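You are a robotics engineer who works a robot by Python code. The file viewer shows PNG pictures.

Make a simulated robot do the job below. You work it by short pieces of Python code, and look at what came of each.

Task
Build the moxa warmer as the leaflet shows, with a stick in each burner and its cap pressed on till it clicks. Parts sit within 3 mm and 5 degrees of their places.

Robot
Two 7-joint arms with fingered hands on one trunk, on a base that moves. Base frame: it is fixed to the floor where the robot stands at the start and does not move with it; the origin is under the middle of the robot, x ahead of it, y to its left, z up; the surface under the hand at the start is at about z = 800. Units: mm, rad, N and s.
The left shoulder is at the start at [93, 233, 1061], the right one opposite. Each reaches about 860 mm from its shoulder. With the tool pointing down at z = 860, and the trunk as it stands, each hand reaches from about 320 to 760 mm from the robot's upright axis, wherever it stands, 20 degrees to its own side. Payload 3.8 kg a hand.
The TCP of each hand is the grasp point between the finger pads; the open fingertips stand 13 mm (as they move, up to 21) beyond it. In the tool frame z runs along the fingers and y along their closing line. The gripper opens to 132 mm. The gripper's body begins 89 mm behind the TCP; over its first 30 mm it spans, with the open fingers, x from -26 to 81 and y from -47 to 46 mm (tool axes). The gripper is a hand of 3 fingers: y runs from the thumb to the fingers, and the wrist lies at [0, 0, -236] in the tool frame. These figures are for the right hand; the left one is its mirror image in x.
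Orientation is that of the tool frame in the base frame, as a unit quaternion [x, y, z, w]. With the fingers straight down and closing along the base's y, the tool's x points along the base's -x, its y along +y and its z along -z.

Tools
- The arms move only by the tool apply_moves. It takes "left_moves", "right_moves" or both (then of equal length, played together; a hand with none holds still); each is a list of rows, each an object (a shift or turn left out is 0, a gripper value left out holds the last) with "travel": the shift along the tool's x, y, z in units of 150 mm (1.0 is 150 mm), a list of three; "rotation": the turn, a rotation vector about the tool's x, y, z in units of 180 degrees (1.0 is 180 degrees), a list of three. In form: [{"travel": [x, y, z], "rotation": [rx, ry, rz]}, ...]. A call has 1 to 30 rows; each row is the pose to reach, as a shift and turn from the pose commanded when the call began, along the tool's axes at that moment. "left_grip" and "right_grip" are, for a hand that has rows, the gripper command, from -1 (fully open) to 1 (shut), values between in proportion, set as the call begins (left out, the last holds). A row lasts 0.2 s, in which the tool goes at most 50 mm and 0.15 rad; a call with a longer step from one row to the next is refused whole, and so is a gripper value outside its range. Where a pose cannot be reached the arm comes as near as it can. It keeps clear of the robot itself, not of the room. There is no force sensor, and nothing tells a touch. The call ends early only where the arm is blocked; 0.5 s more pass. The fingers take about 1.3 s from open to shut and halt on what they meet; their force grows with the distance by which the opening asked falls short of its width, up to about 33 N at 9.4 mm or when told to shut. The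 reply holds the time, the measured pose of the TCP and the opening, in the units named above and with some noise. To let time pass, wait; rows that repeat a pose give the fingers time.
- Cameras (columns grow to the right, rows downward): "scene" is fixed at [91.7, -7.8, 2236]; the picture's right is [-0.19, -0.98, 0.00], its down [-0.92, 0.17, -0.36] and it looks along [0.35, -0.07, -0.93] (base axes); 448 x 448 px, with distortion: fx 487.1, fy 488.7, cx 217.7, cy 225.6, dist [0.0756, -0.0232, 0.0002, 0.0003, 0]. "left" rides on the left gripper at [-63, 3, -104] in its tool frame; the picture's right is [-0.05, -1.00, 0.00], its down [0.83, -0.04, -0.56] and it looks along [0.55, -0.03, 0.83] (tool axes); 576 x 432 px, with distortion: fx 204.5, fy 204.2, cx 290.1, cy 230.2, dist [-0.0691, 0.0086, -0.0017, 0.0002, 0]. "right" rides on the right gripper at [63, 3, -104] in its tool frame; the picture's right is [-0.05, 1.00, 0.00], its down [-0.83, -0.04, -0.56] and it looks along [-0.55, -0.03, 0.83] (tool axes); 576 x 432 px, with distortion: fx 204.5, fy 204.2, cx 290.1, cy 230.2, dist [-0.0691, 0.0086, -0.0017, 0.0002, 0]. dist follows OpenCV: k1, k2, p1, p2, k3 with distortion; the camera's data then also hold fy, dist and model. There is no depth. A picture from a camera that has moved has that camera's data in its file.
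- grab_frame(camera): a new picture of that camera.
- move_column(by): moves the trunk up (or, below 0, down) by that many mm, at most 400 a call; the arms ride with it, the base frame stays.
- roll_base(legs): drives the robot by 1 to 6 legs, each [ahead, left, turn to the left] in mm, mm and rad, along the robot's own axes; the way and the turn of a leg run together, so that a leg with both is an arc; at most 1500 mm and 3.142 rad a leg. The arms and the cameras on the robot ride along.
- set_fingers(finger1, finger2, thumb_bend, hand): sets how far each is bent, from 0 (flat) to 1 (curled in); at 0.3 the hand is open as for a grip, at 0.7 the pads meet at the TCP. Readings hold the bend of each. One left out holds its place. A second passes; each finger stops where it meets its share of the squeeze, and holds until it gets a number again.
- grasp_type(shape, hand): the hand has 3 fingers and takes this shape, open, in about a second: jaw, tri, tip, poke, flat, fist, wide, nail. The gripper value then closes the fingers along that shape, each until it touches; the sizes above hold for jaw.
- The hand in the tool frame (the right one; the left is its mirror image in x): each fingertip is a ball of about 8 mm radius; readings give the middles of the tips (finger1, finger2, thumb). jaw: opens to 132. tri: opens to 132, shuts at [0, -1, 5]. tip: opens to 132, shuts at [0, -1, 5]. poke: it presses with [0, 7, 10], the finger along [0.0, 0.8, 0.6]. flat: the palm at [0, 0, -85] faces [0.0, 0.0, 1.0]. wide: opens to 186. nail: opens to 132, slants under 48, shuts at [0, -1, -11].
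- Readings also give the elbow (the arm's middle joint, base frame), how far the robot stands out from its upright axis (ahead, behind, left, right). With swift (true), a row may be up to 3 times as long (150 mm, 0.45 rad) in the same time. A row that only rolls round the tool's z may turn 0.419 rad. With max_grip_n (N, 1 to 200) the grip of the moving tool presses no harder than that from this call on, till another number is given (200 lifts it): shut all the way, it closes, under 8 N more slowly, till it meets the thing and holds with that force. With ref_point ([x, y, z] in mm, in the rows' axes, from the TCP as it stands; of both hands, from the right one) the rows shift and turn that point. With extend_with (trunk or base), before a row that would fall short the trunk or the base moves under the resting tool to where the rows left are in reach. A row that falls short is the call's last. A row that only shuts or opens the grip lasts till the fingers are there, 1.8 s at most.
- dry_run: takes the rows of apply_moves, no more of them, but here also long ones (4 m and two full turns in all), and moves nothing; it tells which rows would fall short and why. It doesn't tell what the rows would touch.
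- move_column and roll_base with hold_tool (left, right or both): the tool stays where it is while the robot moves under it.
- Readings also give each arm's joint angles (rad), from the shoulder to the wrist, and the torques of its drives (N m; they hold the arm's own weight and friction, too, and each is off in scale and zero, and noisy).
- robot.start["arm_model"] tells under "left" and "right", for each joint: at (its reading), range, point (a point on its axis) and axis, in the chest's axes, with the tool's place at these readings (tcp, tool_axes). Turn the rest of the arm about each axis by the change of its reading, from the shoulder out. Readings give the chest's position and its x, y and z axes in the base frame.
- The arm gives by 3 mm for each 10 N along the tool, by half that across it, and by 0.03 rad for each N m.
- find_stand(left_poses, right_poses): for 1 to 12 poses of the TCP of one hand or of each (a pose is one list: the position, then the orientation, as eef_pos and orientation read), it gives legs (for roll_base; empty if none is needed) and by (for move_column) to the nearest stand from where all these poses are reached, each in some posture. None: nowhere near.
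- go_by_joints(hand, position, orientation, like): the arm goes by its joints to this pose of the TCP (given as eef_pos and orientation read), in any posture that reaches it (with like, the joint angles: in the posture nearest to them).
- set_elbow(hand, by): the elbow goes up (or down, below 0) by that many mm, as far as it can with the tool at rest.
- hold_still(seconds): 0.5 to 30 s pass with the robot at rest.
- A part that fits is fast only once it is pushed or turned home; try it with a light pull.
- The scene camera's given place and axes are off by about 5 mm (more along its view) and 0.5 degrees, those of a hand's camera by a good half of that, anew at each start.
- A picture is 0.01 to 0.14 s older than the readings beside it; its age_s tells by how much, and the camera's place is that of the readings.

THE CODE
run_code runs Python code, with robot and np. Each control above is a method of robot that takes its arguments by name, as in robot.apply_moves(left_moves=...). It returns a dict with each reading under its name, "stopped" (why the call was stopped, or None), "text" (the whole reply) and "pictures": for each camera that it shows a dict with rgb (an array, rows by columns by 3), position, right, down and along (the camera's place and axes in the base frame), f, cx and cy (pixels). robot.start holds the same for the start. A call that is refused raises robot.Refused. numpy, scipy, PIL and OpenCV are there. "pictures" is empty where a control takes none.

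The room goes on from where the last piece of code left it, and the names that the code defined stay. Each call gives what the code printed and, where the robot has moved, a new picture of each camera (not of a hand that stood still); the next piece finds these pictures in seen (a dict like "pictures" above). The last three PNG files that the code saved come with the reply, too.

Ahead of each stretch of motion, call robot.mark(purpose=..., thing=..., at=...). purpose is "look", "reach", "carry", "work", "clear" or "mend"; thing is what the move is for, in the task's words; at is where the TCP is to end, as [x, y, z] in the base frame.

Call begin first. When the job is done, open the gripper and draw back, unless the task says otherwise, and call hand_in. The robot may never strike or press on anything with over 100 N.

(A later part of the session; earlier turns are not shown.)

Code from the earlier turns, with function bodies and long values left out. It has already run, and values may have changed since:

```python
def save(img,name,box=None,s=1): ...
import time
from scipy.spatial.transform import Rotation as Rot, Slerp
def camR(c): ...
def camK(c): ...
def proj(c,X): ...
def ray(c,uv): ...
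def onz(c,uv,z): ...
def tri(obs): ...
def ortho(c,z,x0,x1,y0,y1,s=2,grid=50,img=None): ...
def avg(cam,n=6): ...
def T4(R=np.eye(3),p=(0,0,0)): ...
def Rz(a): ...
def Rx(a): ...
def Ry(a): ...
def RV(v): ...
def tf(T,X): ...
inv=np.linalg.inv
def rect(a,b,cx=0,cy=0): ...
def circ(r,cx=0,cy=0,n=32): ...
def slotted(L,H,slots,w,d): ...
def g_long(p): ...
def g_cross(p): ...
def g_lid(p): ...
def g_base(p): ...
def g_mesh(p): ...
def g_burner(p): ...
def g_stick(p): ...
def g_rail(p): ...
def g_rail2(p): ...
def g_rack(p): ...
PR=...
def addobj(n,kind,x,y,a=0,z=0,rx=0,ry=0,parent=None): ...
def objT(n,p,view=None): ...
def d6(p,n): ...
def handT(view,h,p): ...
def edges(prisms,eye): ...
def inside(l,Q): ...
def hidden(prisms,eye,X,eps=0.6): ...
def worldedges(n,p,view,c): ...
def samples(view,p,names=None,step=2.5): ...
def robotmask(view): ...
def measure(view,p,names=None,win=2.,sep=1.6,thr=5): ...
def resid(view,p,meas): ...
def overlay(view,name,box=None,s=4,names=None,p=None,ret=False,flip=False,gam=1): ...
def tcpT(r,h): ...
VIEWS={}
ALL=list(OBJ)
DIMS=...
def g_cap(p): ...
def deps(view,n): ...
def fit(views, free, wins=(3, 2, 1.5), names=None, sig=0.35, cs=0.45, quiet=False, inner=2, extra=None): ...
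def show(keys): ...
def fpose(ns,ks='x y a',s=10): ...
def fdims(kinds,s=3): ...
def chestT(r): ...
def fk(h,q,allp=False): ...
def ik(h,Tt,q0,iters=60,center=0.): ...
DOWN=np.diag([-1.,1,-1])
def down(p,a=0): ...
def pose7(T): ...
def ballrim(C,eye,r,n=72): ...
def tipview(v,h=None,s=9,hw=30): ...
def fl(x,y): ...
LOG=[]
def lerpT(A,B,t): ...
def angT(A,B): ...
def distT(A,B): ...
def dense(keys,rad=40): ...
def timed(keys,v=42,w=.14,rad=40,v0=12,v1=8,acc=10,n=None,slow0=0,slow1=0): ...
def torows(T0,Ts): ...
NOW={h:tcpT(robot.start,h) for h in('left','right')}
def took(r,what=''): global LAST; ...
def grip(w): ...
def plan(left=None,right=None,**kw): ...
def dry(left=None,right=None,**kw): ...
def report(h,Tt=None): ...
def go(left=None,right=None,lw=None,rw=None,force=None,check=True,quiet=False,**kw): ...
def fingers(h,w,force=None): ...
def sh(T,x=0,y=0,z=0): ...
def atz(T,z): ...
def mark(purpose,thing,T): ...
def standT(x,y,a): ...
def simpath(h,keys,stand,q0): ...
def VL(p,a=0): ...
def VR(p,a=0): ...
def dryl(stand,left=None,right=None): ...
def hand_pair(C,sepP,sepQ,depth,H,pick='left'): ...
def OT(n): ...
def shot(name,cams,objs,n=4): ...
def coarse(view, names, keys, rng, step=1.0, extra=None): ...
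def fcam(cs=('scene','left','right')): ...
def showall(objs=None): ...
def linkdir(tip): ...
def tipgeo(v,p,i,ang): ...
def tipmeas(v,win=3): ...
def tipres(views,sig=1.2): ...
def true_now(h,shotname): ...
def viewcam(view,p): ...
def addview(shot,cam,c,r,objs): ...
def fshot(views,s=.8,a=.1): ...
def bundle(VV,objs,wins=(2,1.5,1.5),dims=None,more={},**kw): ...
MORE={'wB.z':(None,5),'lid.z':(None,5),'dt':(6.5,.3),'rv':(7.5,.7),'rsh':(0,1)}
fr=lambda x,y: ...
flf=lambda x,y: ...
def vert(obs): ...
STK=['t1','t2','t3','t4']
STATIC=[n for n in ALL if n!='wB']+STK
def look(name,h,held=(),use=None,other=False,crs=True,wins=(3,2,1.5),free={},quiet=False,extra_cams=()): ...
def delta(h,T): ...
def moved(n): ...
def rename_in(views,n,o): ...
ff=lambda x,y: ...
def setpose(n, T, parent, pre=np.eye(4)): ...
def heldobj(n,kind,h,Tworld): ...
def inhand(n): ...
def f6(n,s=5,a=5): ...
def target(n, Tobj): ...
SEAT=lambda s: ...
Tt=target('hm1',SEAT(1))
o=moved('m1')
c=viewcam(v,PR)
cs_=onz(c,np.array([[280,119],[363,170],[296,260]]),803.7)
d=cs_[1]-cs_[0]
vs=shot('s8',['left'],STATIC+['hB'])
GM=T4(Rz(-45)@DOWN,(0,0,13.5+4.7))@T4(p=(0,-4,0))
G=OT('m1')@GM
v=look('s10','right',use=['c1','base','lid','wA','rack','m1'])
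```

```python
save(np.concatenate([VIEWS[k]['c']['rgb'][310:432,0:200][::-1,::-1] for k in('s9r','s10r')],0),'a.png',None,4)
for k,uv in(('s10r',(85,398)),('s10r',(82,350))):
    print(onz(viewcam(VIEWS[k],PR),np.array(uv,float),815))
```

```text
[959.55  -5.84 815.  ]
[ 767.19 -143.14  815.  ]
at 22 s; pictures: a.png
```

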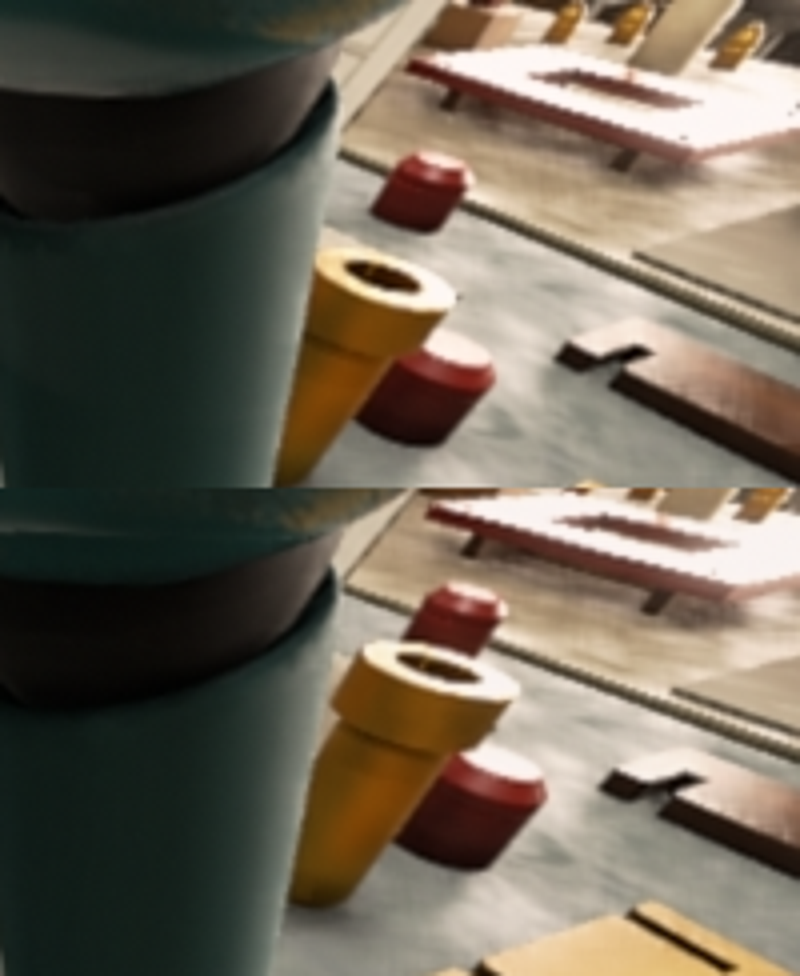

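```python
r=go(right=[G],n=1,check=False)
v=look('s11','right',use=['c1','base','lid','wA','rack','m1'],quiet=True);delta('right',G)
M=(inv(NOW['right'])@OT('m1'))[:3,3];print(M)
if 17.4<M[2]<19.5 and abs(M[0])<1.2:
    keep=NOW['right'].copy();T=OT('m1')
    r=fingers('right',0,12);NOW['right']=keep
    STATIC.remove('m1');heldobj('hm1b','mesh','right',T)
    v=look('s12','right',held=['hm1b'],use=['c1','base','lid','wA','rack'],crs=False,quiet=True)
    fit([v],f6('hm1b'),wins=(5,4,3,2,1.5),names=['hm1b']);show(f6('hm1b'));print(r['right_bend'])
    overlay(v,'a.png',(190,110,400,310),4.5,flip=True)
```

```text
rows 1
t=22.9 right pos [ 465.6 -218.6  818.2] w 30.4 tips [[11.5, 23.2, 4.3], [-11.6, 22.7, 5.2], [-0.3, -23.9, 3.2]] q [1.984, 0.649, -1.281, 2.087, 1.557, -1.578, -0.946] | err mm [ 0.34 -1.4  -1.1 ] deg [ 0.39 -0.15  0.32]
coarse {'s11right.0': np.float64(-0.7), 's11right.1': np.float64(0.0), 's11right.2': np.float64(0.0)} score 19.3 median 10.6
right true [ 466.34 -217.13  819.03] rel. to reading [0.74 1.47 0.83]
right to go: mm [-1.09 -0.07  0.27] deg [-0.29  0.15 -0.3 ]
[ 0.49  5.02 17.93]
t=24.7 right pos [ 465.5 -218.5  818.1] w 9.0 tips [[11.4, 11.1, 5.1], [-12.1, 10.3, 4.7], [0.2, -12.4, 2.9]] q [1.984, 0.649, -1.281, 2.087, 1.557, -1.578, -0.946]
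right true [ 466.36 -217.13  818.94] rel. to reading [0.86 1.37 0.84]
s12r hm1b:151/0.17
hm1b.x=0.58(0.09) hm1b.y=3.30(0.07) hm1b.z=16.43(0.32) hm1b.a=0.09(0.11) hm1b.rx=0.11(0.39) hm1b.ry=0.84(0.37)
[0.69, 0.69, 0.67]
a.png box (190, 110, 400, 310) s 4.5
at 25 s; pictures: scene, right, a.png
```

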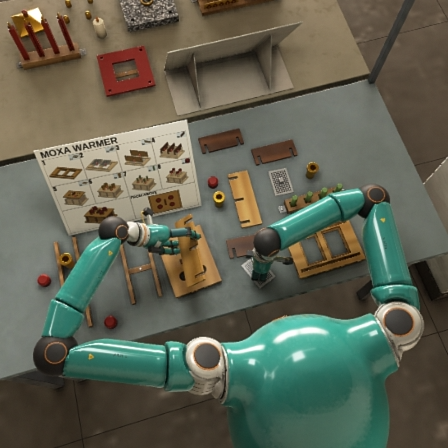

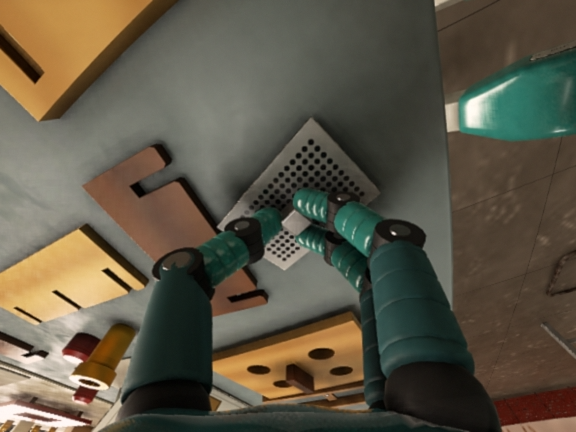

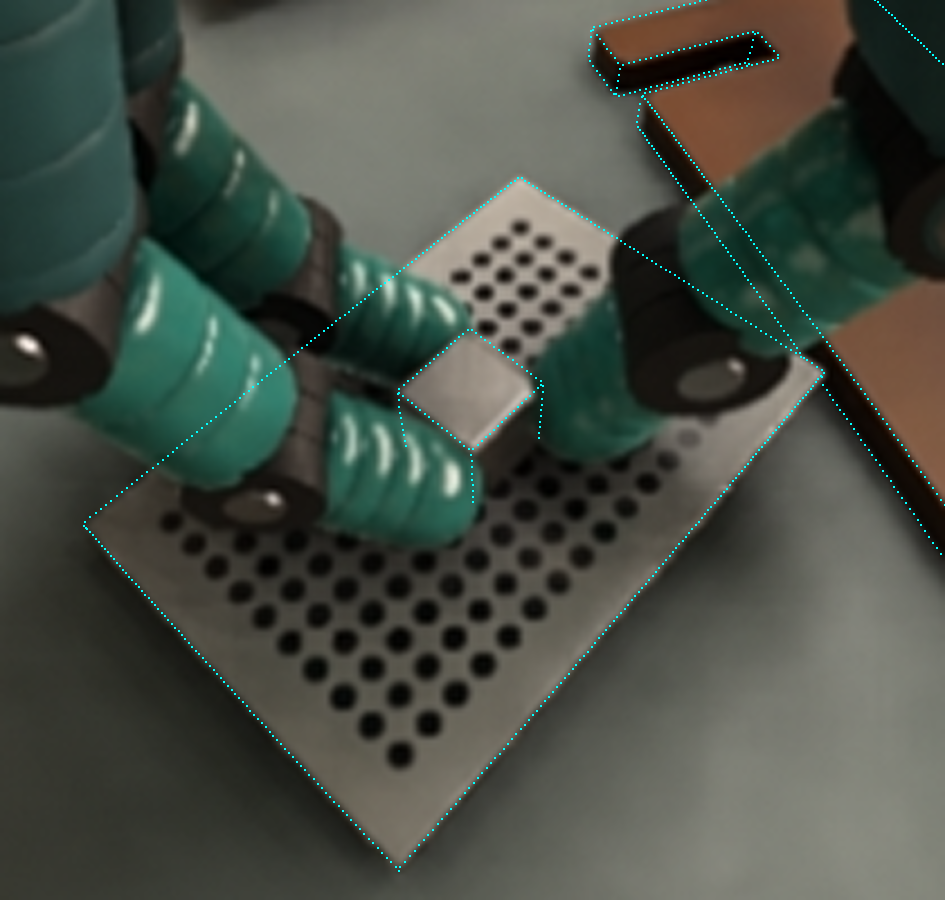

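```python
Tt=target('hm1b',SEAT(1));H=sh(Tt,z=PR['rd']+5)
mark('carry','first mesh screen',Tt)
r=go(right=[sh(NOW['right'],z=34),sh(H,z=18),H],v=35,v0=8,v1=6,rad=20)
v=look('s13','right',held=['hm1b'],use=['base','c1','wA','rack','lid'])
fit([v],f6('hm1b'),wins=(5,4,3,2,1.5),names=['hm1b']);show(f6('hm1b'))
def off(n,Tgoal):
    M=inv(Tgoal)@OT(n);print(n,'vs goal: mm',M[:3,3],'deg',np.degrees(Rot.from_matrix(M[:3,:3]).as_rotvec()));return M
off('hm1b',SEAT(1))
overlay(v,'a.png',(120,20,460,330),3.2,flip=True)
```

```text
rows 9
t=26.9 right pos [ 501.5 -394.4  834.3] w 9.1 tips [[12.8, 10.5, 5.2], [-12.1, 10.5, 3.9], [0.2, -12.4, 2.9]] q [1.829, 1.258, -1.162, 2.316, 1.634, -1.546, -0.984] | err mm [ 1.28 -1.25  0.13] deg [-0.4   0.05  0.07]
coarse {'s13right.0': np.float64(0.0), 's13right.1': np.float64(0.7), 's13right.2': np.float64(0.0)} score 17.5 median 8.9
s13r base:1306/0.22 wA:188/0.23 c1:106/0.34 lid:101/0.42 rack:248/0.24
right true [ 500.83 -393.98  834.55] rel. to reading [-0.67  0.42  0.25]
s13r hm1b:157/0.17
hm1b.x=0.59(0.11) hm1b.y=3.30(0.09) hm1b.z=16.48(0.24) hm1b.a=-0.00(0.14) hm1b.rx=0.99(0.34) hm1b.ry=0.41(0.28)
hm1b vs goal: mm [-0.98 -0.48 11.54] deg [-0.81  0.58  0.1 ]
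a.png box (120, 20, 460, 330) s 3.2
at 27 s; pictures: scene, right, a.png
```

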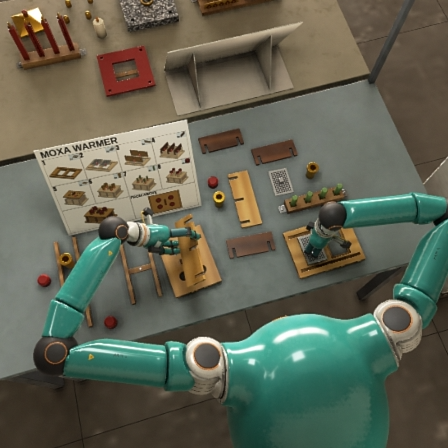

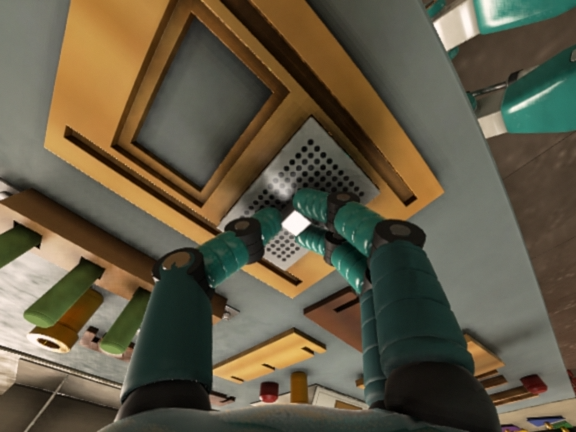

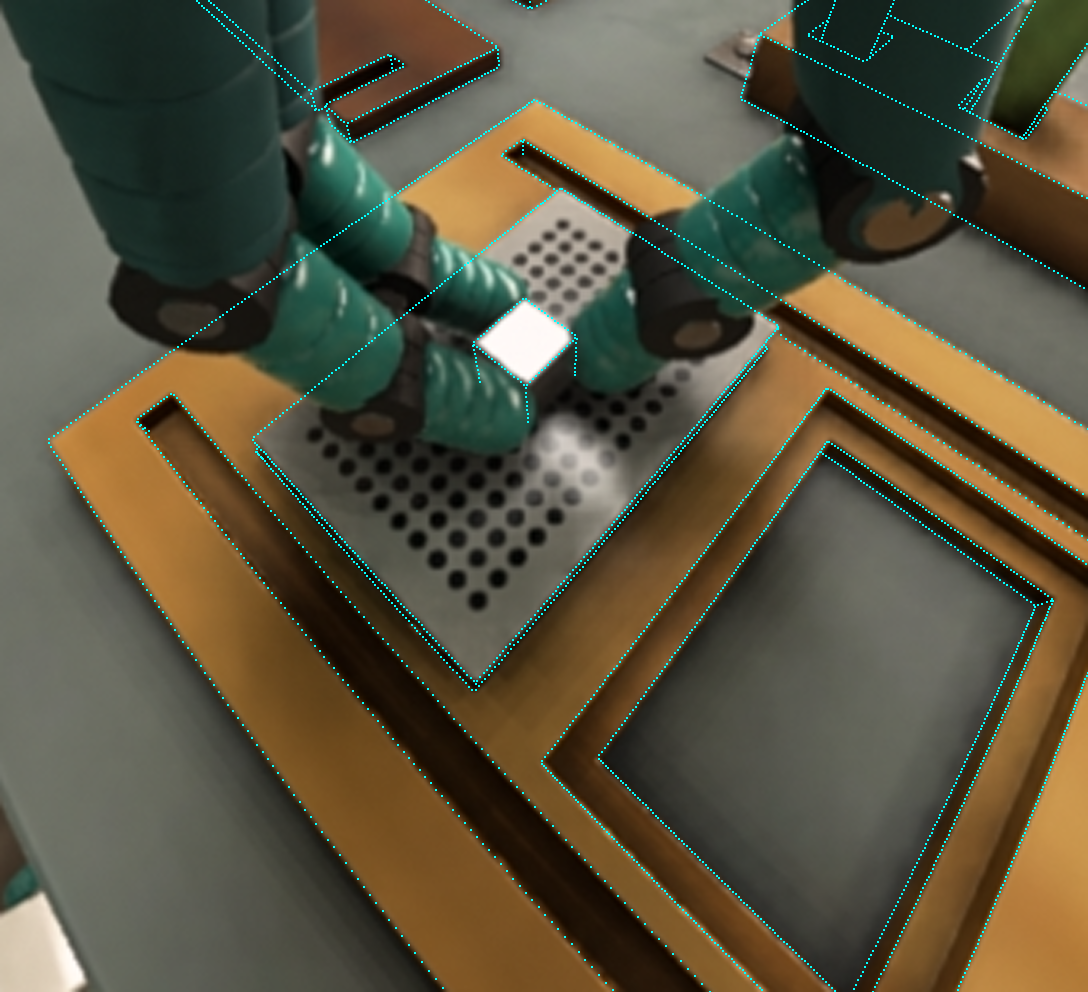

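```python
BV=[VIEWS[k] for k in('s0s','s0l','s0r','s1l','s2l','s3s','s3r','s3l','s4r','s5r','s6r','s9r','s13r')]
TV=[VIEWS[k] for k in('s0l','s1l','s0r','s3r','s4r','s5r')]
for v in TV: tipmeas(v)
VIEWS['s4r']['skip']=['m1_2'];VIEWS['s9r']['skip']=[]
obs=[n for n in ALL if n!='m1']+['m1_1','m1_2','m1']
t0=time.time()
bundle(BV,obs,wins=(1.5,1.5),dims=list(DIMS),more={**MORE,**fpose(['hB'],'x y z a rx ry'),**fpose(STK,'x y rx ry',3),**f6('hm1b')},extra=tipres(TV),quiet=True)
print(time.time()-t0);showall(['base','m2']);show(f6('hm1b'))
NOW['right']=handT(VIEWS['s13r'],'right',PR);off('hm1b',SEAT(1));
```

```text
53.323158502578735
tz=801.00(0.42) scene.0=1.71(2.37) scene.1=5.67(2.16) scene.2=5.88(1.25) scene.3=0.17(0.08) scene.4=0.53(0.09) scene.5=0.18(0.05) left.0=3.64(0.20) left.1=1.76(0.21) left.2=-0.24(0.36) left.3=0.09(0.06) left.4=0.15(0.06) left.5=0.08(0.06) right.0=0.51(0.14) right.1=-1.30(0.15) right.2=2.05(0.34) right.3=-0.10(0.04) right.4=0.04(0.05) right.5=-0.04(0.05)
t=7.49(0.04) lL=190.23(0.23) lH=66.15(0.09) lS=78.14(0.10) lw=8.71(0.05) ld=30.20(0.09)
t=7.49(0.04) cL=144.07(0.17) cH=59.45(0.10) cS=55.06(0.08) cw=8.77(0.11) cd=30.22(0.12)
dL=189.95(0.19) dW=144.13(0.16) dt=6.57(0.20) hr=14.33(0.05) hx=42.04(0.07) hy=28.04(0.07) kw=10.29(0.16) kl=48.99(0.30) kh=17.53(0.09)
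bL=210.03(0.22) bW=150.20(0.16) bt=11.55(0.04) gL=191.10(0.24) gw=8.79(0.03) gS=55.06(0.06) ra=62.98(0.08) rb=90.90(0.11) rS=39.07(0.05) wa=49.91(0.08) wb=77.79(0.10) rd=6.00(0.05)
ma=61.48(0.10) mb=90.01(0.14) mt=2.62(0.13) mk=12.99(0.13) mk2=13.29(0.14) mh=17.59(0.18)
ur=13.57(0.05) uR=17.72(0.04) ui=9.46(0.06) uh=56.62(0.08) uc=11.92(0.09)
pr=16.72(0.04) ph=26.05(0.10) pc=5.07(0.08) pr2=11.96(0.05)
sr=8.30(0.04) sh=68.54(0.10)
aL=279.09(0.47) aw=9.42(0.05) aS=28.02(0.05) ah=13.50(0.12)
eL=199.39(0.35) ew=9.54(0.06) eS=40.03(0.06) eh=13.38(0.07)
qL=184.41(0.30) qW=40.27(0.18) qa=19.19(0.18) qS=48.00(0.12) qh=23.77(0.07)
base.x=502.08(0.37) base.y=-430.43(0.36) base.z=0.00(0.00) base.a=96.28(0.05)
m2.x=742.15(0.49) m2.y=-355.08(0.42) m2.z=0.00(0.00) m2.a=91.92(0.35)
hm1b.x=0.62(0.23) hm1b.y=2.94(0.13) hm1b.z=16.39(0.44) hm1b.a=-0.15(0.18) hm1b.rx=0.80(0.34) hm1b.ry=0.51(0.31)
hm1b vs goal: mm [-0.97 -0.35 11.49] deg [-0.68  0.59  0.25]
at 27 s; pictures: none, as the robot has not moved
```

```python
def rowsgo(h,Ts,w=None,force=None,quiet=False):
    a={h+'_moves':torows(NOW[h],Ts)}
    if w is not None: a[h+'_grip']=grip(w)
    if force: a['max_grip_n']=force
    r=took(robot.apply_moves(**a),'rows')
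    if not quiet: report(h,Ts[-1])
    return r
Tt=target('hm1b',SEAT(1))
r=rowsgo('right',[sh(Tt,z=z) for z in(9,7,4.5,2,.7)])
v=look('s14','right',held=['hm1b'],use=['c1','wA','rack','lid','base'])
fit([v],f6('hm1b'),wins=(4,3,2,1.5),names=['hm1b']);show(f6('hm1b'))
off('hm1b',SEAT(1))
overlay(v,'a.png',(150,60,430,310),4,flip=True)
```

```text
t=28.3 right pos [ 499.7 -391.5  824.3] w 9.4 tips [[12.1, 9.4, 4.4], [-12.1, 10.5, 3.9], [0.2, -12.4, 2.9]] q [1.805, 1.251, -1.171, 2.307, 1.621, -1.525, -0.984] | err mm [-0.81  1.76  0.69] deg [ 0.16  0.17 -0.26]
coarse {'s14right.0': np.float64(1.4), 's14right.1': np.float64(-1.4), 's14right.2': np.float64(0.0)} score 17.7 median 8.2
s14r base:1418/0.11 wA:190/0.30 c1:107/0.60 lid:81/0.34 rack:230/0.17
right true [ 500.21 -393.39  824.76] rel. to reading [ 0.51 -1.89  0.46]
s14r hm1b:135/0.13
hm1b.x=1.54(0.17) hm1b.y=2.76(0.09) hm1b.z=15.05(0.30) hm1b.a=-0.65(0.15) hm1b.rx=0.31(0.32) hm1b.ry=0.89(0.31)
hm1b vs goal: mm [-0.83  0.87  3.18] deg [ 0.76 -0.3   0.27]
a.png box (150, 60, 430, 310) s 4
at 28 s; pictures: scene, right, a.png
```

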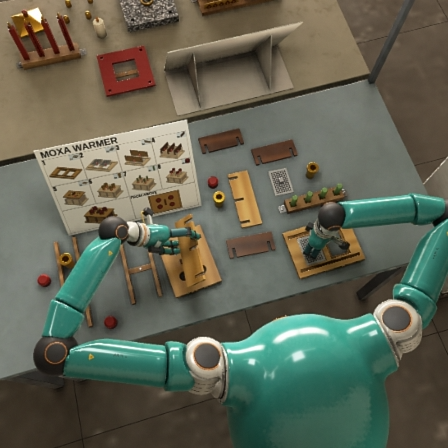

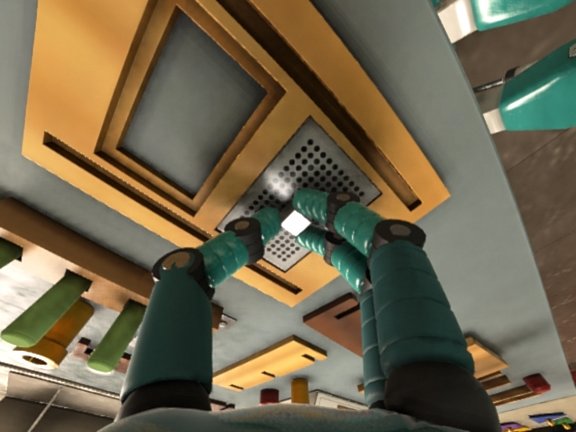

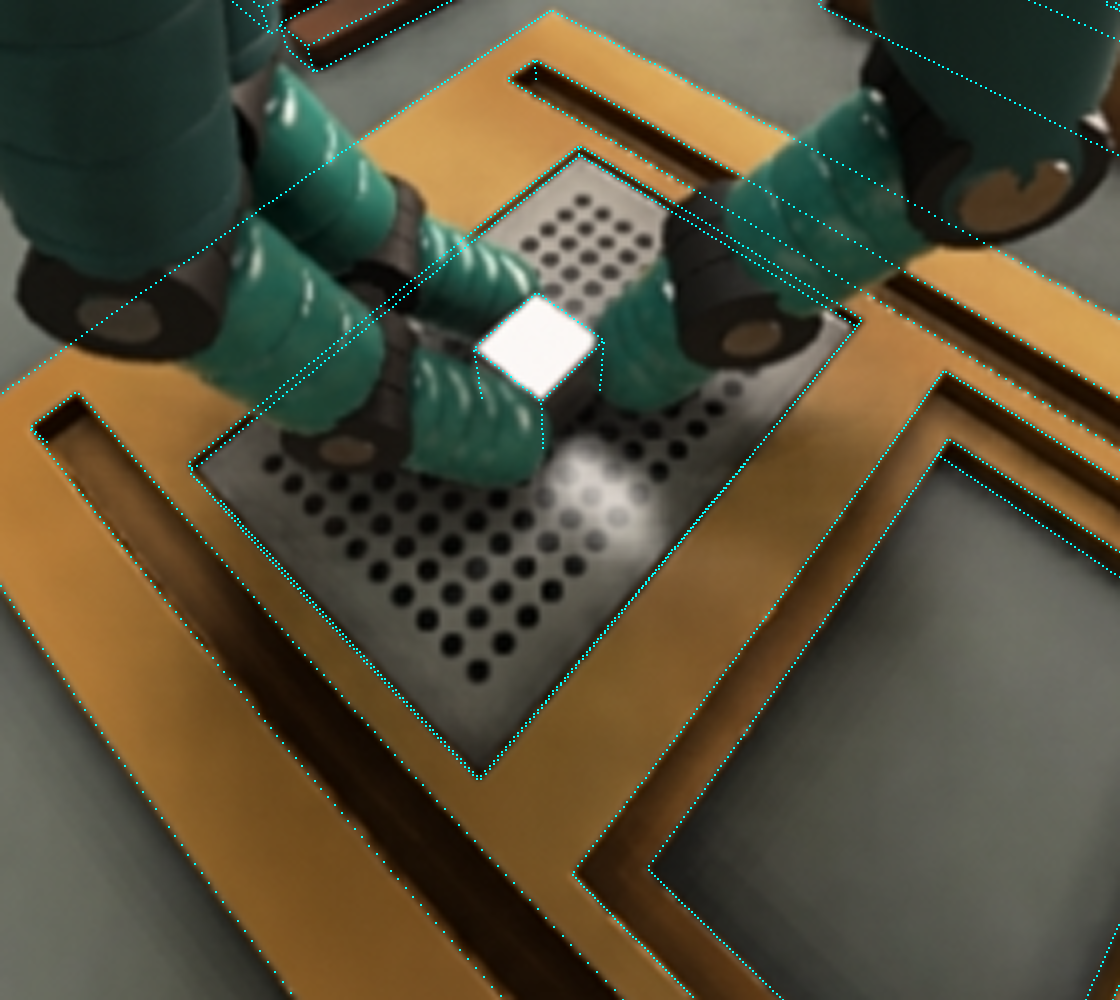

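```python
mark('clear','first mesh screen',sh(NOW['right'],z=20))
keep=NOW['right'].copy();r=fingers('right',22);NOW['right']=keep
addobj('M1','mesh',PR['rS'],0,0,z=PR['bt']-PR['rd'],parent='base');STATIC.append('M1')
GM=T4(Rz(-45)@DOWN,(0,0,18.3))@T4(p=(0,-3.6,0))
G=OT('m2')@GM;H=sh(G,z=18)
mark('reach','second mesh screen',H)
r=go(right=[atz(NOW['right'],925),atz(H,925),H],rw=30,rad=45)
v=look('s15','right',use=['c2','c3','wA','rack','b2','b1','k1'])
fit([v],fpose(['m2']),wins=(4,3,2,1.5),names=['m2']);show(fpose(['m2']))
vs=shot('s15',['scene'],STATIC)
overlay(v,'a.png',(0,0,576,432),2,flip=True)
save(vs[0]['c']['rgb'],'b.png',(260,195,380,300),7)
```

```text
t=29.4 right pos [ 499.7 -391.6  824.5] w 23.3 tips [[12.4, 17.2, 6.0], [-12.7, 19.2, 5.2], [-0.3, -20.4, 4.0]] q [1.805, 1.251, -1.171, 2.307, 1.621, -1.525, -0.984]
rows 13
t=32.4 right pos [ 744.9 -355.7  836.7] w 31.6 tips [[12.2, 23.0, 4.5], [-11.8, 23.2, 5.2], [0.0, -24.0, 3.8]] q [1.976, 0.777, -1.257, 1.15, 1.578, -1.6, -1.583] | err mm [ 0.12  1.84 -0.6 ] deg [0.21 0.09 0.26]
coarse {'s15right.0': np.float64(0.0), 's15right.1': np.float64(-0.7), 's15right.2': np.float64(0.0)} score 16.5 median 8.1
s15r wA:263/0.13 c2:234/0.18 c3:175/0.15 b1:100/0.43 b2:267/0.52 rack:225/0.29
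right true [ 745.22 -355.61  835.8 ] rel. to reading [ 0.32  0.09 -0.9 ]
s15r m2:172/0.12
m2.x=742.20(0.06) m2.y=-355.10(0.05) m2.a=92.03(0.10)
a.png box (0, 0, 576, 432) s 2
at 32 s; pictures: scene, right, a.png, b.png
```

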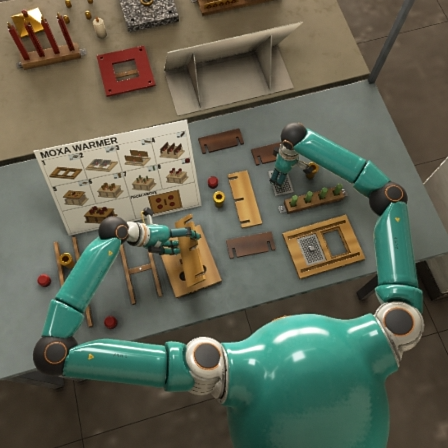

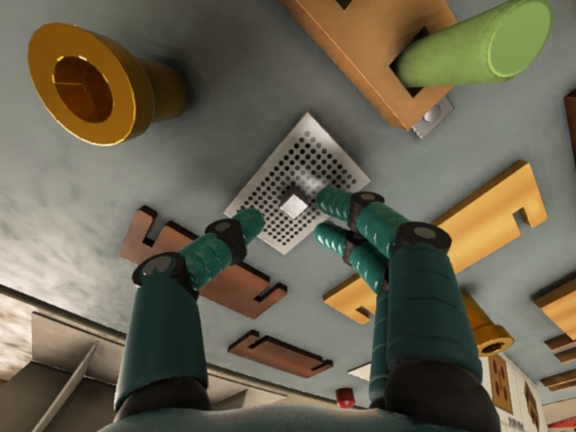

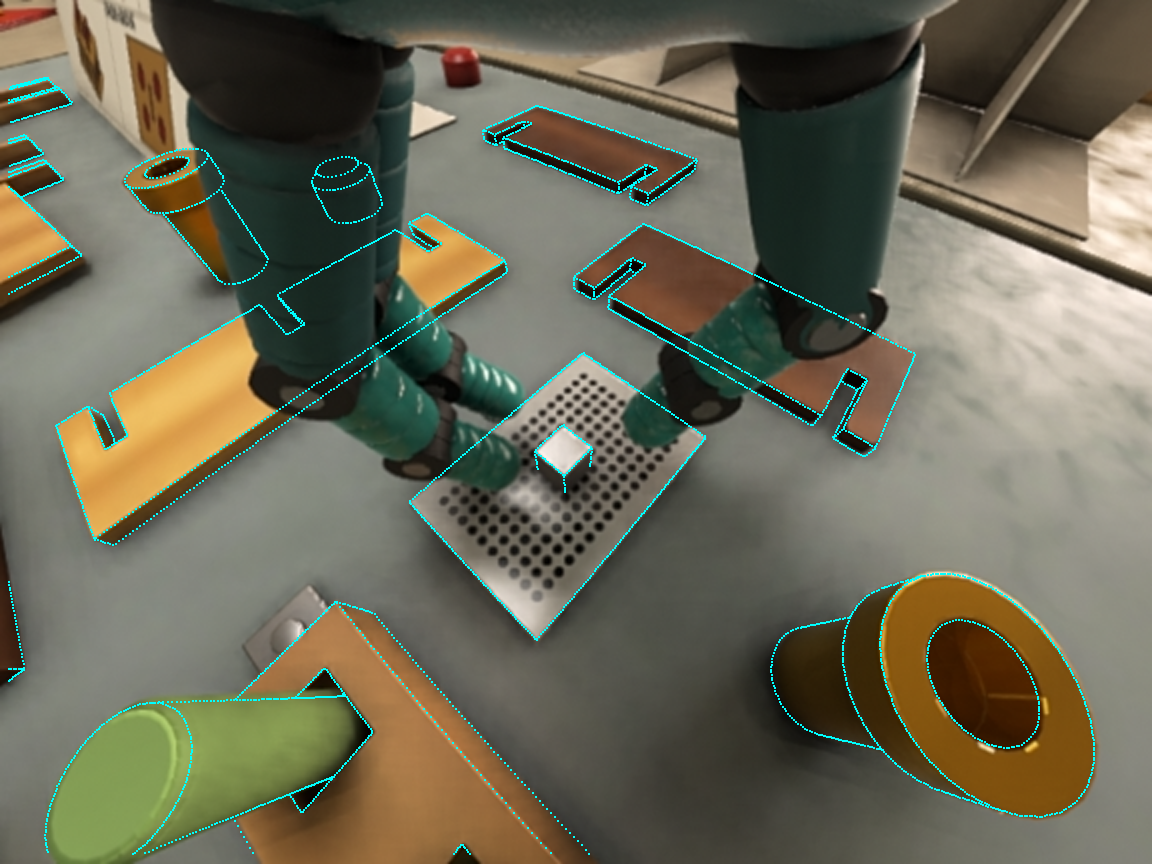

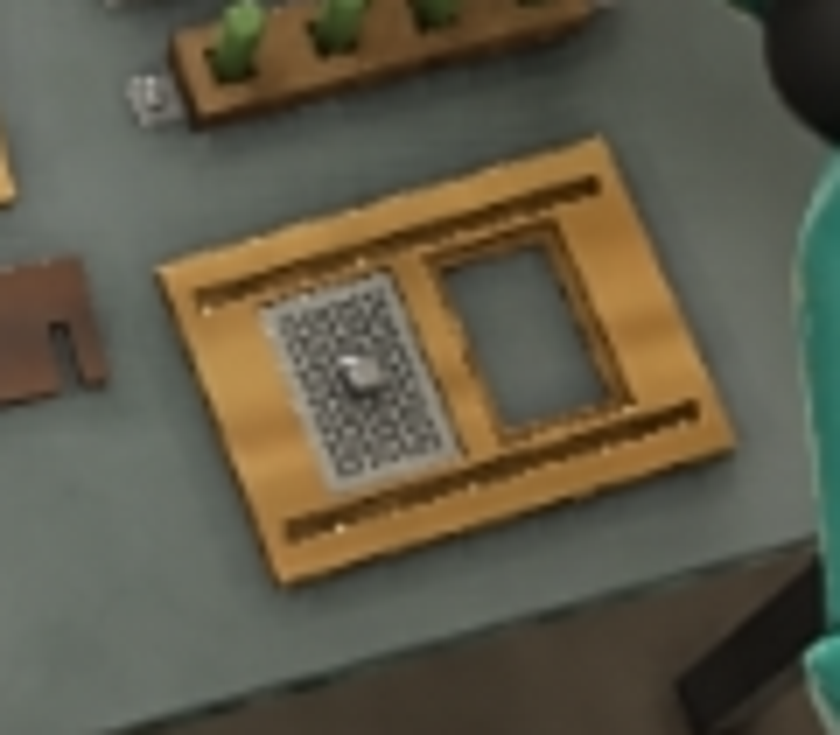

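```python
print('k4',tri([(viewcam(VIEWS['s15r'],PR),np.array([344.5,398.])),(viewcam(VIEWS['s9r'],PR),np.array([199-422/4,431-192/4.]))]))
G=OT('m2')@GM
mark('reach','second mesh screen',G)
r=go(right=[G],v=8,v0=6,v1=4)
v=look('s16','right',use=['c2','c3','wA','rack','m2'],quiet=True);delta('right',G)
M=(inv(NOW['right'])@OT('m2'))[:3,3];print(M)
if 17.5<M[2]<19.5 and abs(M[0])<1.3:
    keep=NOW['right'].copy();T=OT('m2')
    r=fingers('right',0,12);NOW['right']=keep
    STATIC.remove('m2');heldobj('hm2','mesh','right',T)
    v=look('s17','right',held=['hm2'],use=['c2','c3','wA','rack'],crs=False,quiet=True)
    fit([v],f6('hm2'),wins=(5,4,3,2,1.5),names=['hm2']);show(f6('hm2'));print(r['right_bend'])
```

```text
k4 (array([958.66,  -5.84, 813.06]), [[-0.0, -0.2], [-0.0, 0.3]])
rows 3
t=33.4 right pos [ 744.2 -358.4  819.4] w 31.6 tips [[12.2, 23.0, 4.5], [-11.8, 23.2, 5.2], [0.0, -24.0, 3.8]] q [1.95, 0.775, -1.264, 1.157, 1.56, -1.581, -1.569] | err mm [-0.63 -0.85  0.1 ] deg [-0.2   0.16 -0.36]
coarse {'s16right.0': np.float64(0.7), 's16right.1': np.float64(0.0), 's16right.2': np.float64(0.7)} score 18.3 median 9.1
right true [ 743.66 -358.19  819.29] rel. to reading [-0.54  0.21 -0.11]
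right to go: mm [1.17 0.64 0.02] deg [ 0.29 -0.12  0.43]
[-1.34  3.22 18.27]
at 33 s; pictures: scene, right
```

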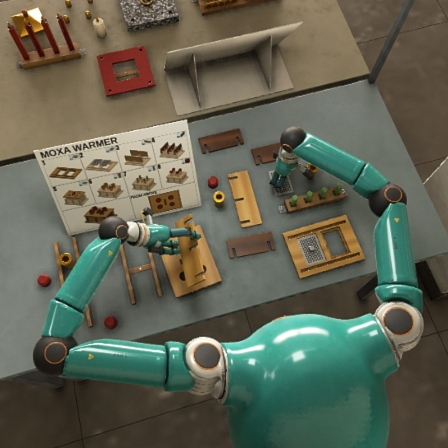

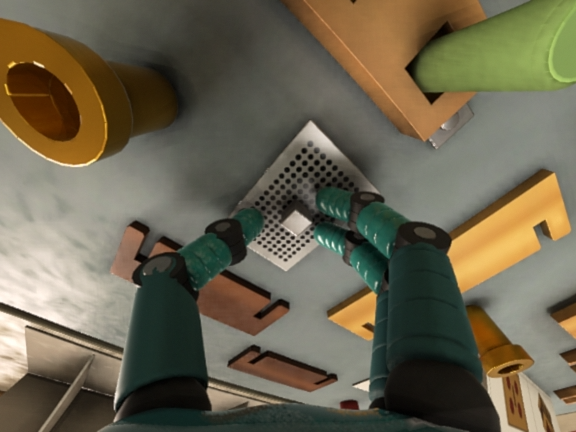

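```python
keep=NOW['right'].copy();T=OT('m2')
r=fingers('right',0,12);NOW['right']=keep
STATIC.remove('m2');heldobj('hm2','mesh','right',T)
v=look('s17','right',held=['hm2'],use=['c2','c3','wA','rack'],crs=False,quiet=True)
fit([v],f6('hm2'),wins=(5,4,3,2,1.5),names=['hm2']);show(f6('hm2'));print(r['right_bend'])
```

```text
t=34.9 right pos [ 744.3 -358.3  819.7] w 9.4 tips [[11.6, 11.3, 4.8], [-11.7, 12.5, 4.7], [-0.4, -12.8, 3.5]] q [1.951, 0.775, -1.264, 1.157, 1.56, -1.581, -1.571]
right true [ 743.69 -358.11  819.69] rel. to reading [-0.61  0.19 -0.01]
s17r hm2:160/0.13
hm2.x=-1.04(0.08) hm2.y=2.87(0.06) hm2.z=18.95(0.22) hm2.a=-0.87(0.10) hm2.rx=-0.07(0.33) hm2.ry=0.24(0.29)
[0.68, 0.67, 0.67]
at 35 s; pictures: scene, right
```

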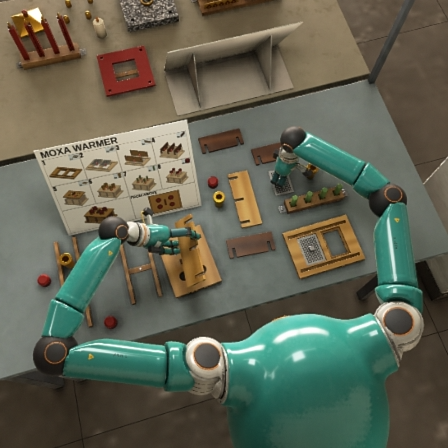

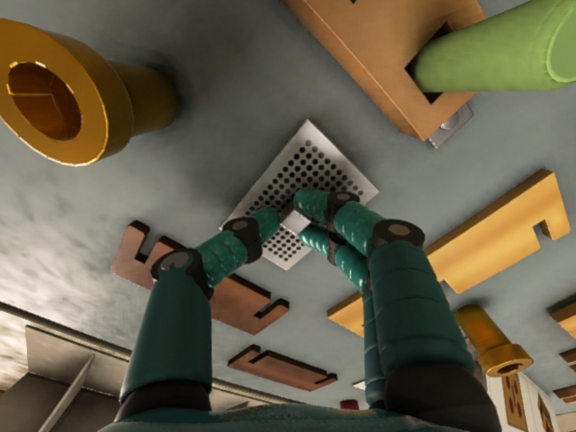

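```python
Tt=target('hm2',SEAT(-1));H=sh(Tt,z=PR['rd']+3.5)
mark('carry','second mesh screen',Tt)
T0=sh(NOW['right'],z=20)
r=go(right=[T0],v=12,v0=6,v1=10)
if r['right_grip_width']>7:
    NOW['right']=T0
    r=go(right=[atz(T0,925),atz(H,925),H],v=40,v0=12,v1=6,rad=32)
    v=look('s18','right',held=['hm2'],use=['base','wA','rack'])
    fit([v],f6('hm2'),wins=(5,4,3,2,1.5),names=['hm2']);show(f6('hm2'))
    off('hm2',SEAT(-1))
    overlay(v,'a.png',(150,60,470,340),3.4,flip=True)
```

```text
rows 2
t=35.8 right pos [ 743.3 -357.8  840.1] w 8.5 tips [[11.6, 11.3, 4.8], [-11.6, 11.9, 5.0], [0.3, -12.0, 3.0]] q [1.977, 0.784, -1.248, 1.164, 1.573, -1.618, -1.564] | err mm [-0.39  0.31  0.41] deg [ 0.1  -0.02  0.05]
rows 13
t=38.9 right pos [ 505.9 -472.7  835.5] w 8.6 tips [[11.9, 9.2, 3.9], [-11.6, 11.9, 5.0], [-0.1, -12.1, 4.7]] q [1.742, 1.518, -1.133, 2.323, 1.67, -1.494, -1.211] | err mm [-1.96 -0.84  0.48] deg [ 0.3  -0.21  0.18]
coarse {'s18right.0': np.float64(0.0), 's18right.1': np.float64(-1.4), 's18right.2': np.float64(0.0)} score 19.7 median 10.7
s18r base:748/0.12 wA:159/0.23 rack:202/0.21
right true [ 507.22 -473.47  835.64] rel. to reading [ 1.32 -0.77  0.14]
s18r hm2:160/0.17
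hm2.x=-0.28(0.09) hm2.y=3.32(0.07) hm2.z=17.99(0.22) hm2.a=-2.58(0.11) hm2.rx=1.06(0.37) hm2.ry=2.00(0.27)
hm2 vs goal: mm [-1.64  1.59 11.09] deg [0.17 1.76 1.93]
a.png box (150, 60, 470, 340) s 3.4
at 39 s; pictures: scene, right, a.png
```

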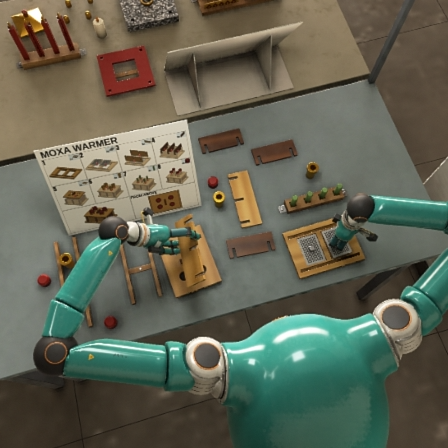

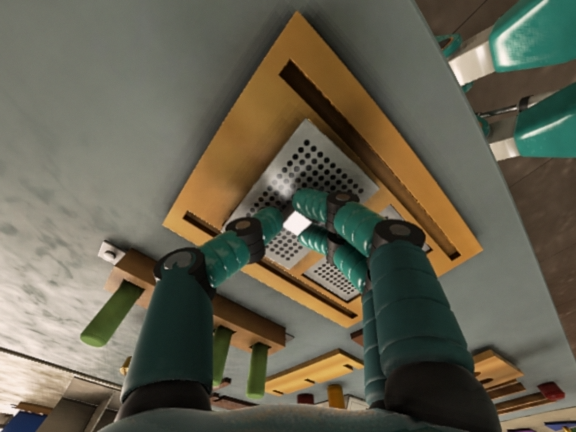

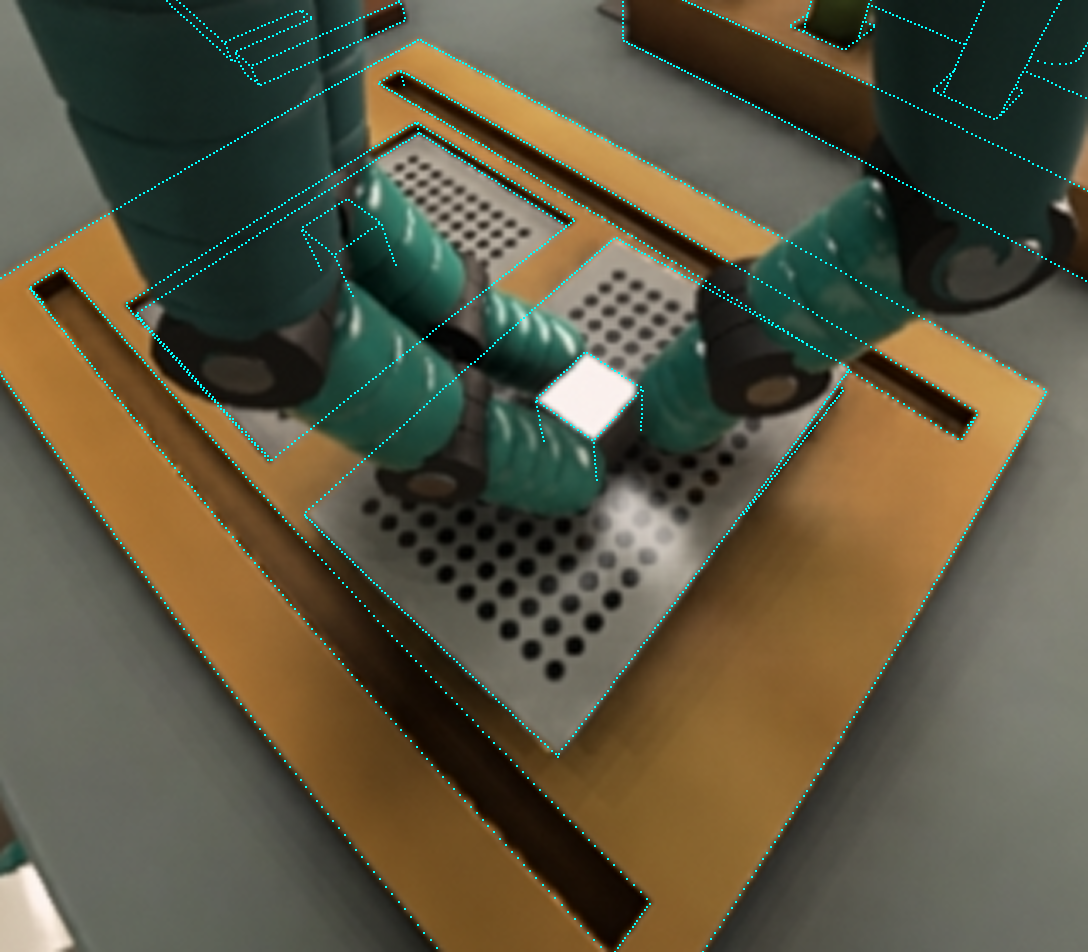

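```python
Tt=target('hm2',SEAT(-1))
r=rowsgo('right',[sh(Tt,z=z) for z in(9,7.3,5,2.2,.5)])
v=look('s19','right',held=['hm2'],use=['wA','rack','base'])
off('hm2',SEAT(-1))
overlay(v,'a.png',(150,60,430,310),4,flip=True)
```

```text
t=40.3 right pos [ 509.2 -470.2  824. ] w 9.0 tips [[11.9, 9.2, 3.9], [-11.6, 11.9, 5.0], [-0.2, -12.7, 3.0]] q [1.707, 1.525, -1.136, 2.313, 1.655, -1.443, -1.201] | err mm [ 0.66  2.09 -0.96] deg [ 0.07  0.1  -0.24]
coarse {'s19right.0': np.float64(0.7), 's19right.1': np.float64(0.0), 's19right.2': np.float64(-0.7)} score 19.9 median 10.2
s19r base:938/0.11 wA:149/0.31 rack:198/0.13
right true [ 508.9  -471.94  824.89] rel. to reading [-0.3  -1.74  0.89]
hm2 vs goal: mm [ 0.33 -0.41  0.43] deg [-0.   -0.04 -0.36]
a.png box (150, 60, 430, 310) s 4
at 40 s; pictures: scene, right, a.png
```

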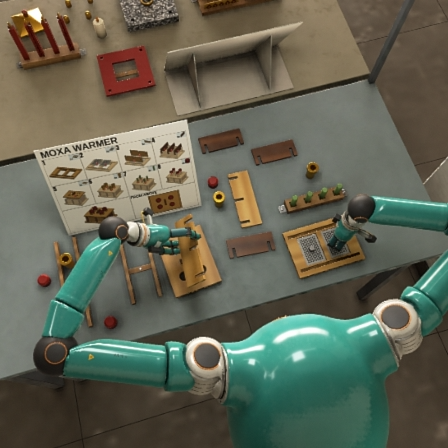

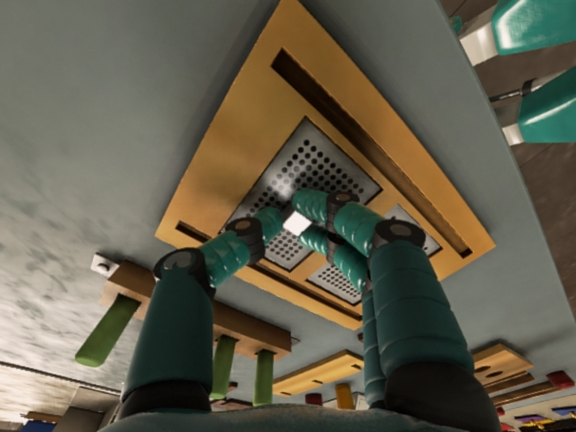

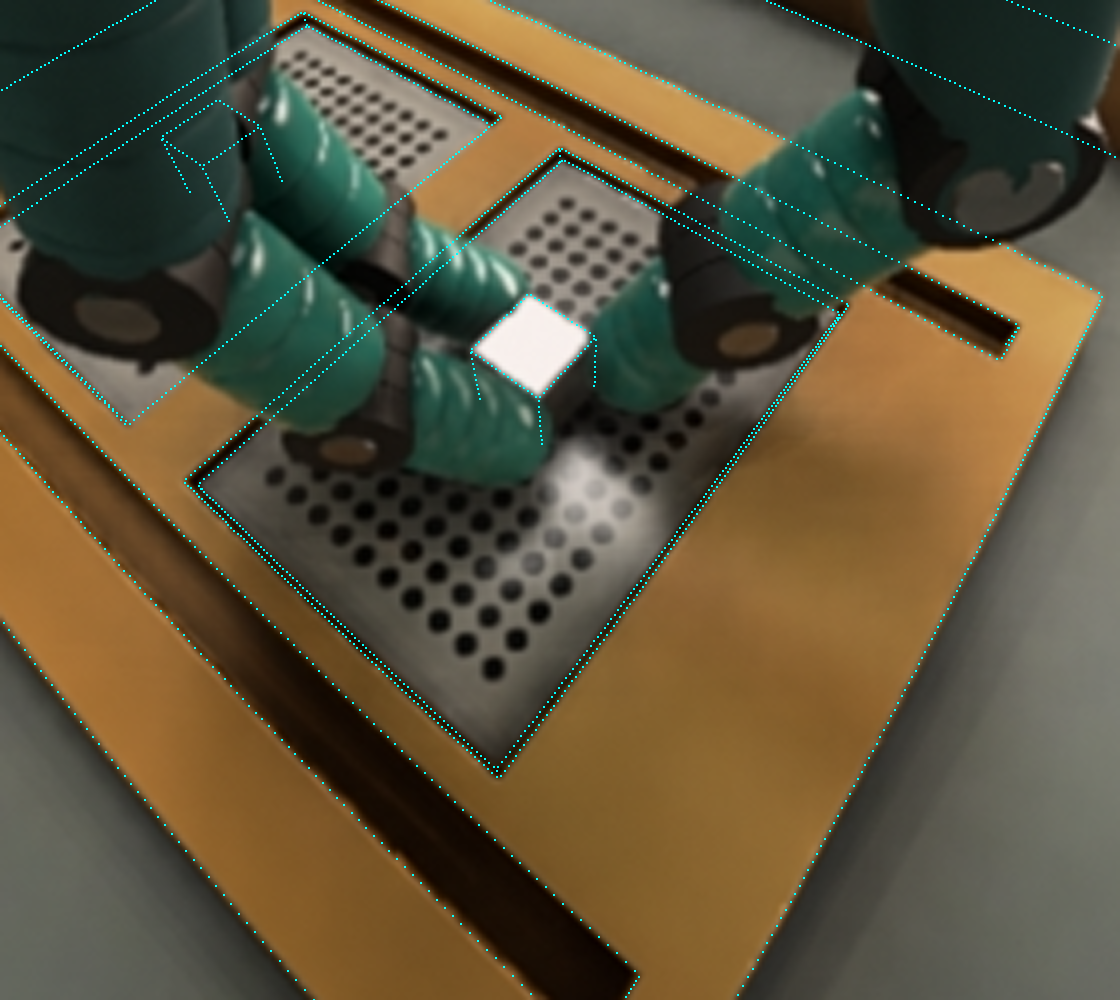

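```python
mark('clear','second mesh screen',sh(NOW['right'],z=20))
keep=NOW['right'].copy();r=fingers('right',22);NOW['right']=keep
addobj('M2','mesh',-PR['rS'],0,0,z=PR['bt']-PR['rd'],parent='base');STATIC.append('M2')
def back(T,d): return T@T4(p=(0,0,-d))
PLV=np.array([[-1,0,0],[0,-.70711,.70711],[0,.70711,.70711]]).T   # plate axes at the handover, left hand holding
Tp=T4(PLV,(525,-240,955))
TL=target('hB',Tp)
GP=T4(np.array([[1,0,0],[0,0,1],[0,-1,0.]]).T,(25.5,33-22+4.7,.5))
TR=Tp@GP;print(TL,TR)
mark('reach','long wall, from the left hand',back(TR,48))
r=go(left=[TL],right=[sh(NOW['right'],z=70),back(TR,110),back(TR,48)],rw=34,rad=40)
vs=look('s20','right',held=['hB'],extra_cams=['left'],use=['lid','c1','wA','r2','base','rack','b1','c2','c3'])
overlay(vs[0],'a.png',(0,0,576,432),2,flip=True);overlay(vs[1],'b.png',(0,0,576,432),2)
```

```text
t=41.5 right pos [ 508.4 -470.8  823. ] w 21.5 tips [[11.3, 18.1, 5.0], [-12.2, 19.2, 4.6], [-0.6, -19.9, 3.9]] q [1.705, 1.525, -1.138, 2.314, 1.651, -1.443, -1.199]
[[  -1.      0.      0.    549.9 ]
 [   0.      0.71   -0.71 -236.85]
 [  -0.01   -0.71   -0.71  958.13]
 [   0.      0.      0.      1.  ]] [[  -1.      0.      0.    499.5 ]
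 [   0.      0.71    0.71 -250.75]
 [   0.      0.71   -0.71  966.46]
 [   0.      0.      0.      1.  ]]
rows 13
t=44.6 left pos [ 549.9 -235.7  956.5] w 59.8 tips [[-11.8, 37.6, 4.4], [12.0, 37.9, 5.2], [-0.4, -38.8, 4.3]] q [2.039, 1.286, -1.251, 2.11, -1.091, 0.833, -0.377] | err mm [ 0.    1.15 -1.63] deg [0.12 0.09 0.18]
t=44.6 right pos [ 498.4 -283.1 1000.4] w 33.3 tips [[12.1, 25.1, 4.7], [-11.9, 25.0, 5.1], [0.2, -26.4, 4.4]] q [1.951, 1.471, -1.002, 2.267, 2.162, -0.948, -0.339] | err mm [-1.1   1.59  0.  ] deg [0.03 0.04 0.51]
coarse {'s20right.0': np.float64(0.0), 's20right.1': np.float64(0.7), 's20right.2': np.float64(-1.4)} score 19.5 median 14.2
s20r base:630/0.17 wA:104/0.34 c1:193/0.37 c2:62/0.21 c3:96/0.16 lid:334/0.25 b1:24/0.20 r2:198/0.19 rack:201/0.15
right true [ 498.14 -284.01 1001.12] rel. to reading [-0.26 -0.91  0.72]
coarse {'s20left.0': np.float64(0.0), 's20left.1': np.float64(-1.4), 's20left.2': np.float64(0.0)} score 19.1 median 10.1
s20l base:54/0.18 wA:225/0.18 c1:265/0.38 lid:155/0.31 rack:102/0.25
left true [ 549.41 -236.27  957.32] rel. to reading [-0.49 -0.57  0.82]
a.png box (0, 0, 576, 432) s 2
b.png box (0, 0, 576, 432) s 2
at 45 s; pictures: scene, right, left, a.png, b.png
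```

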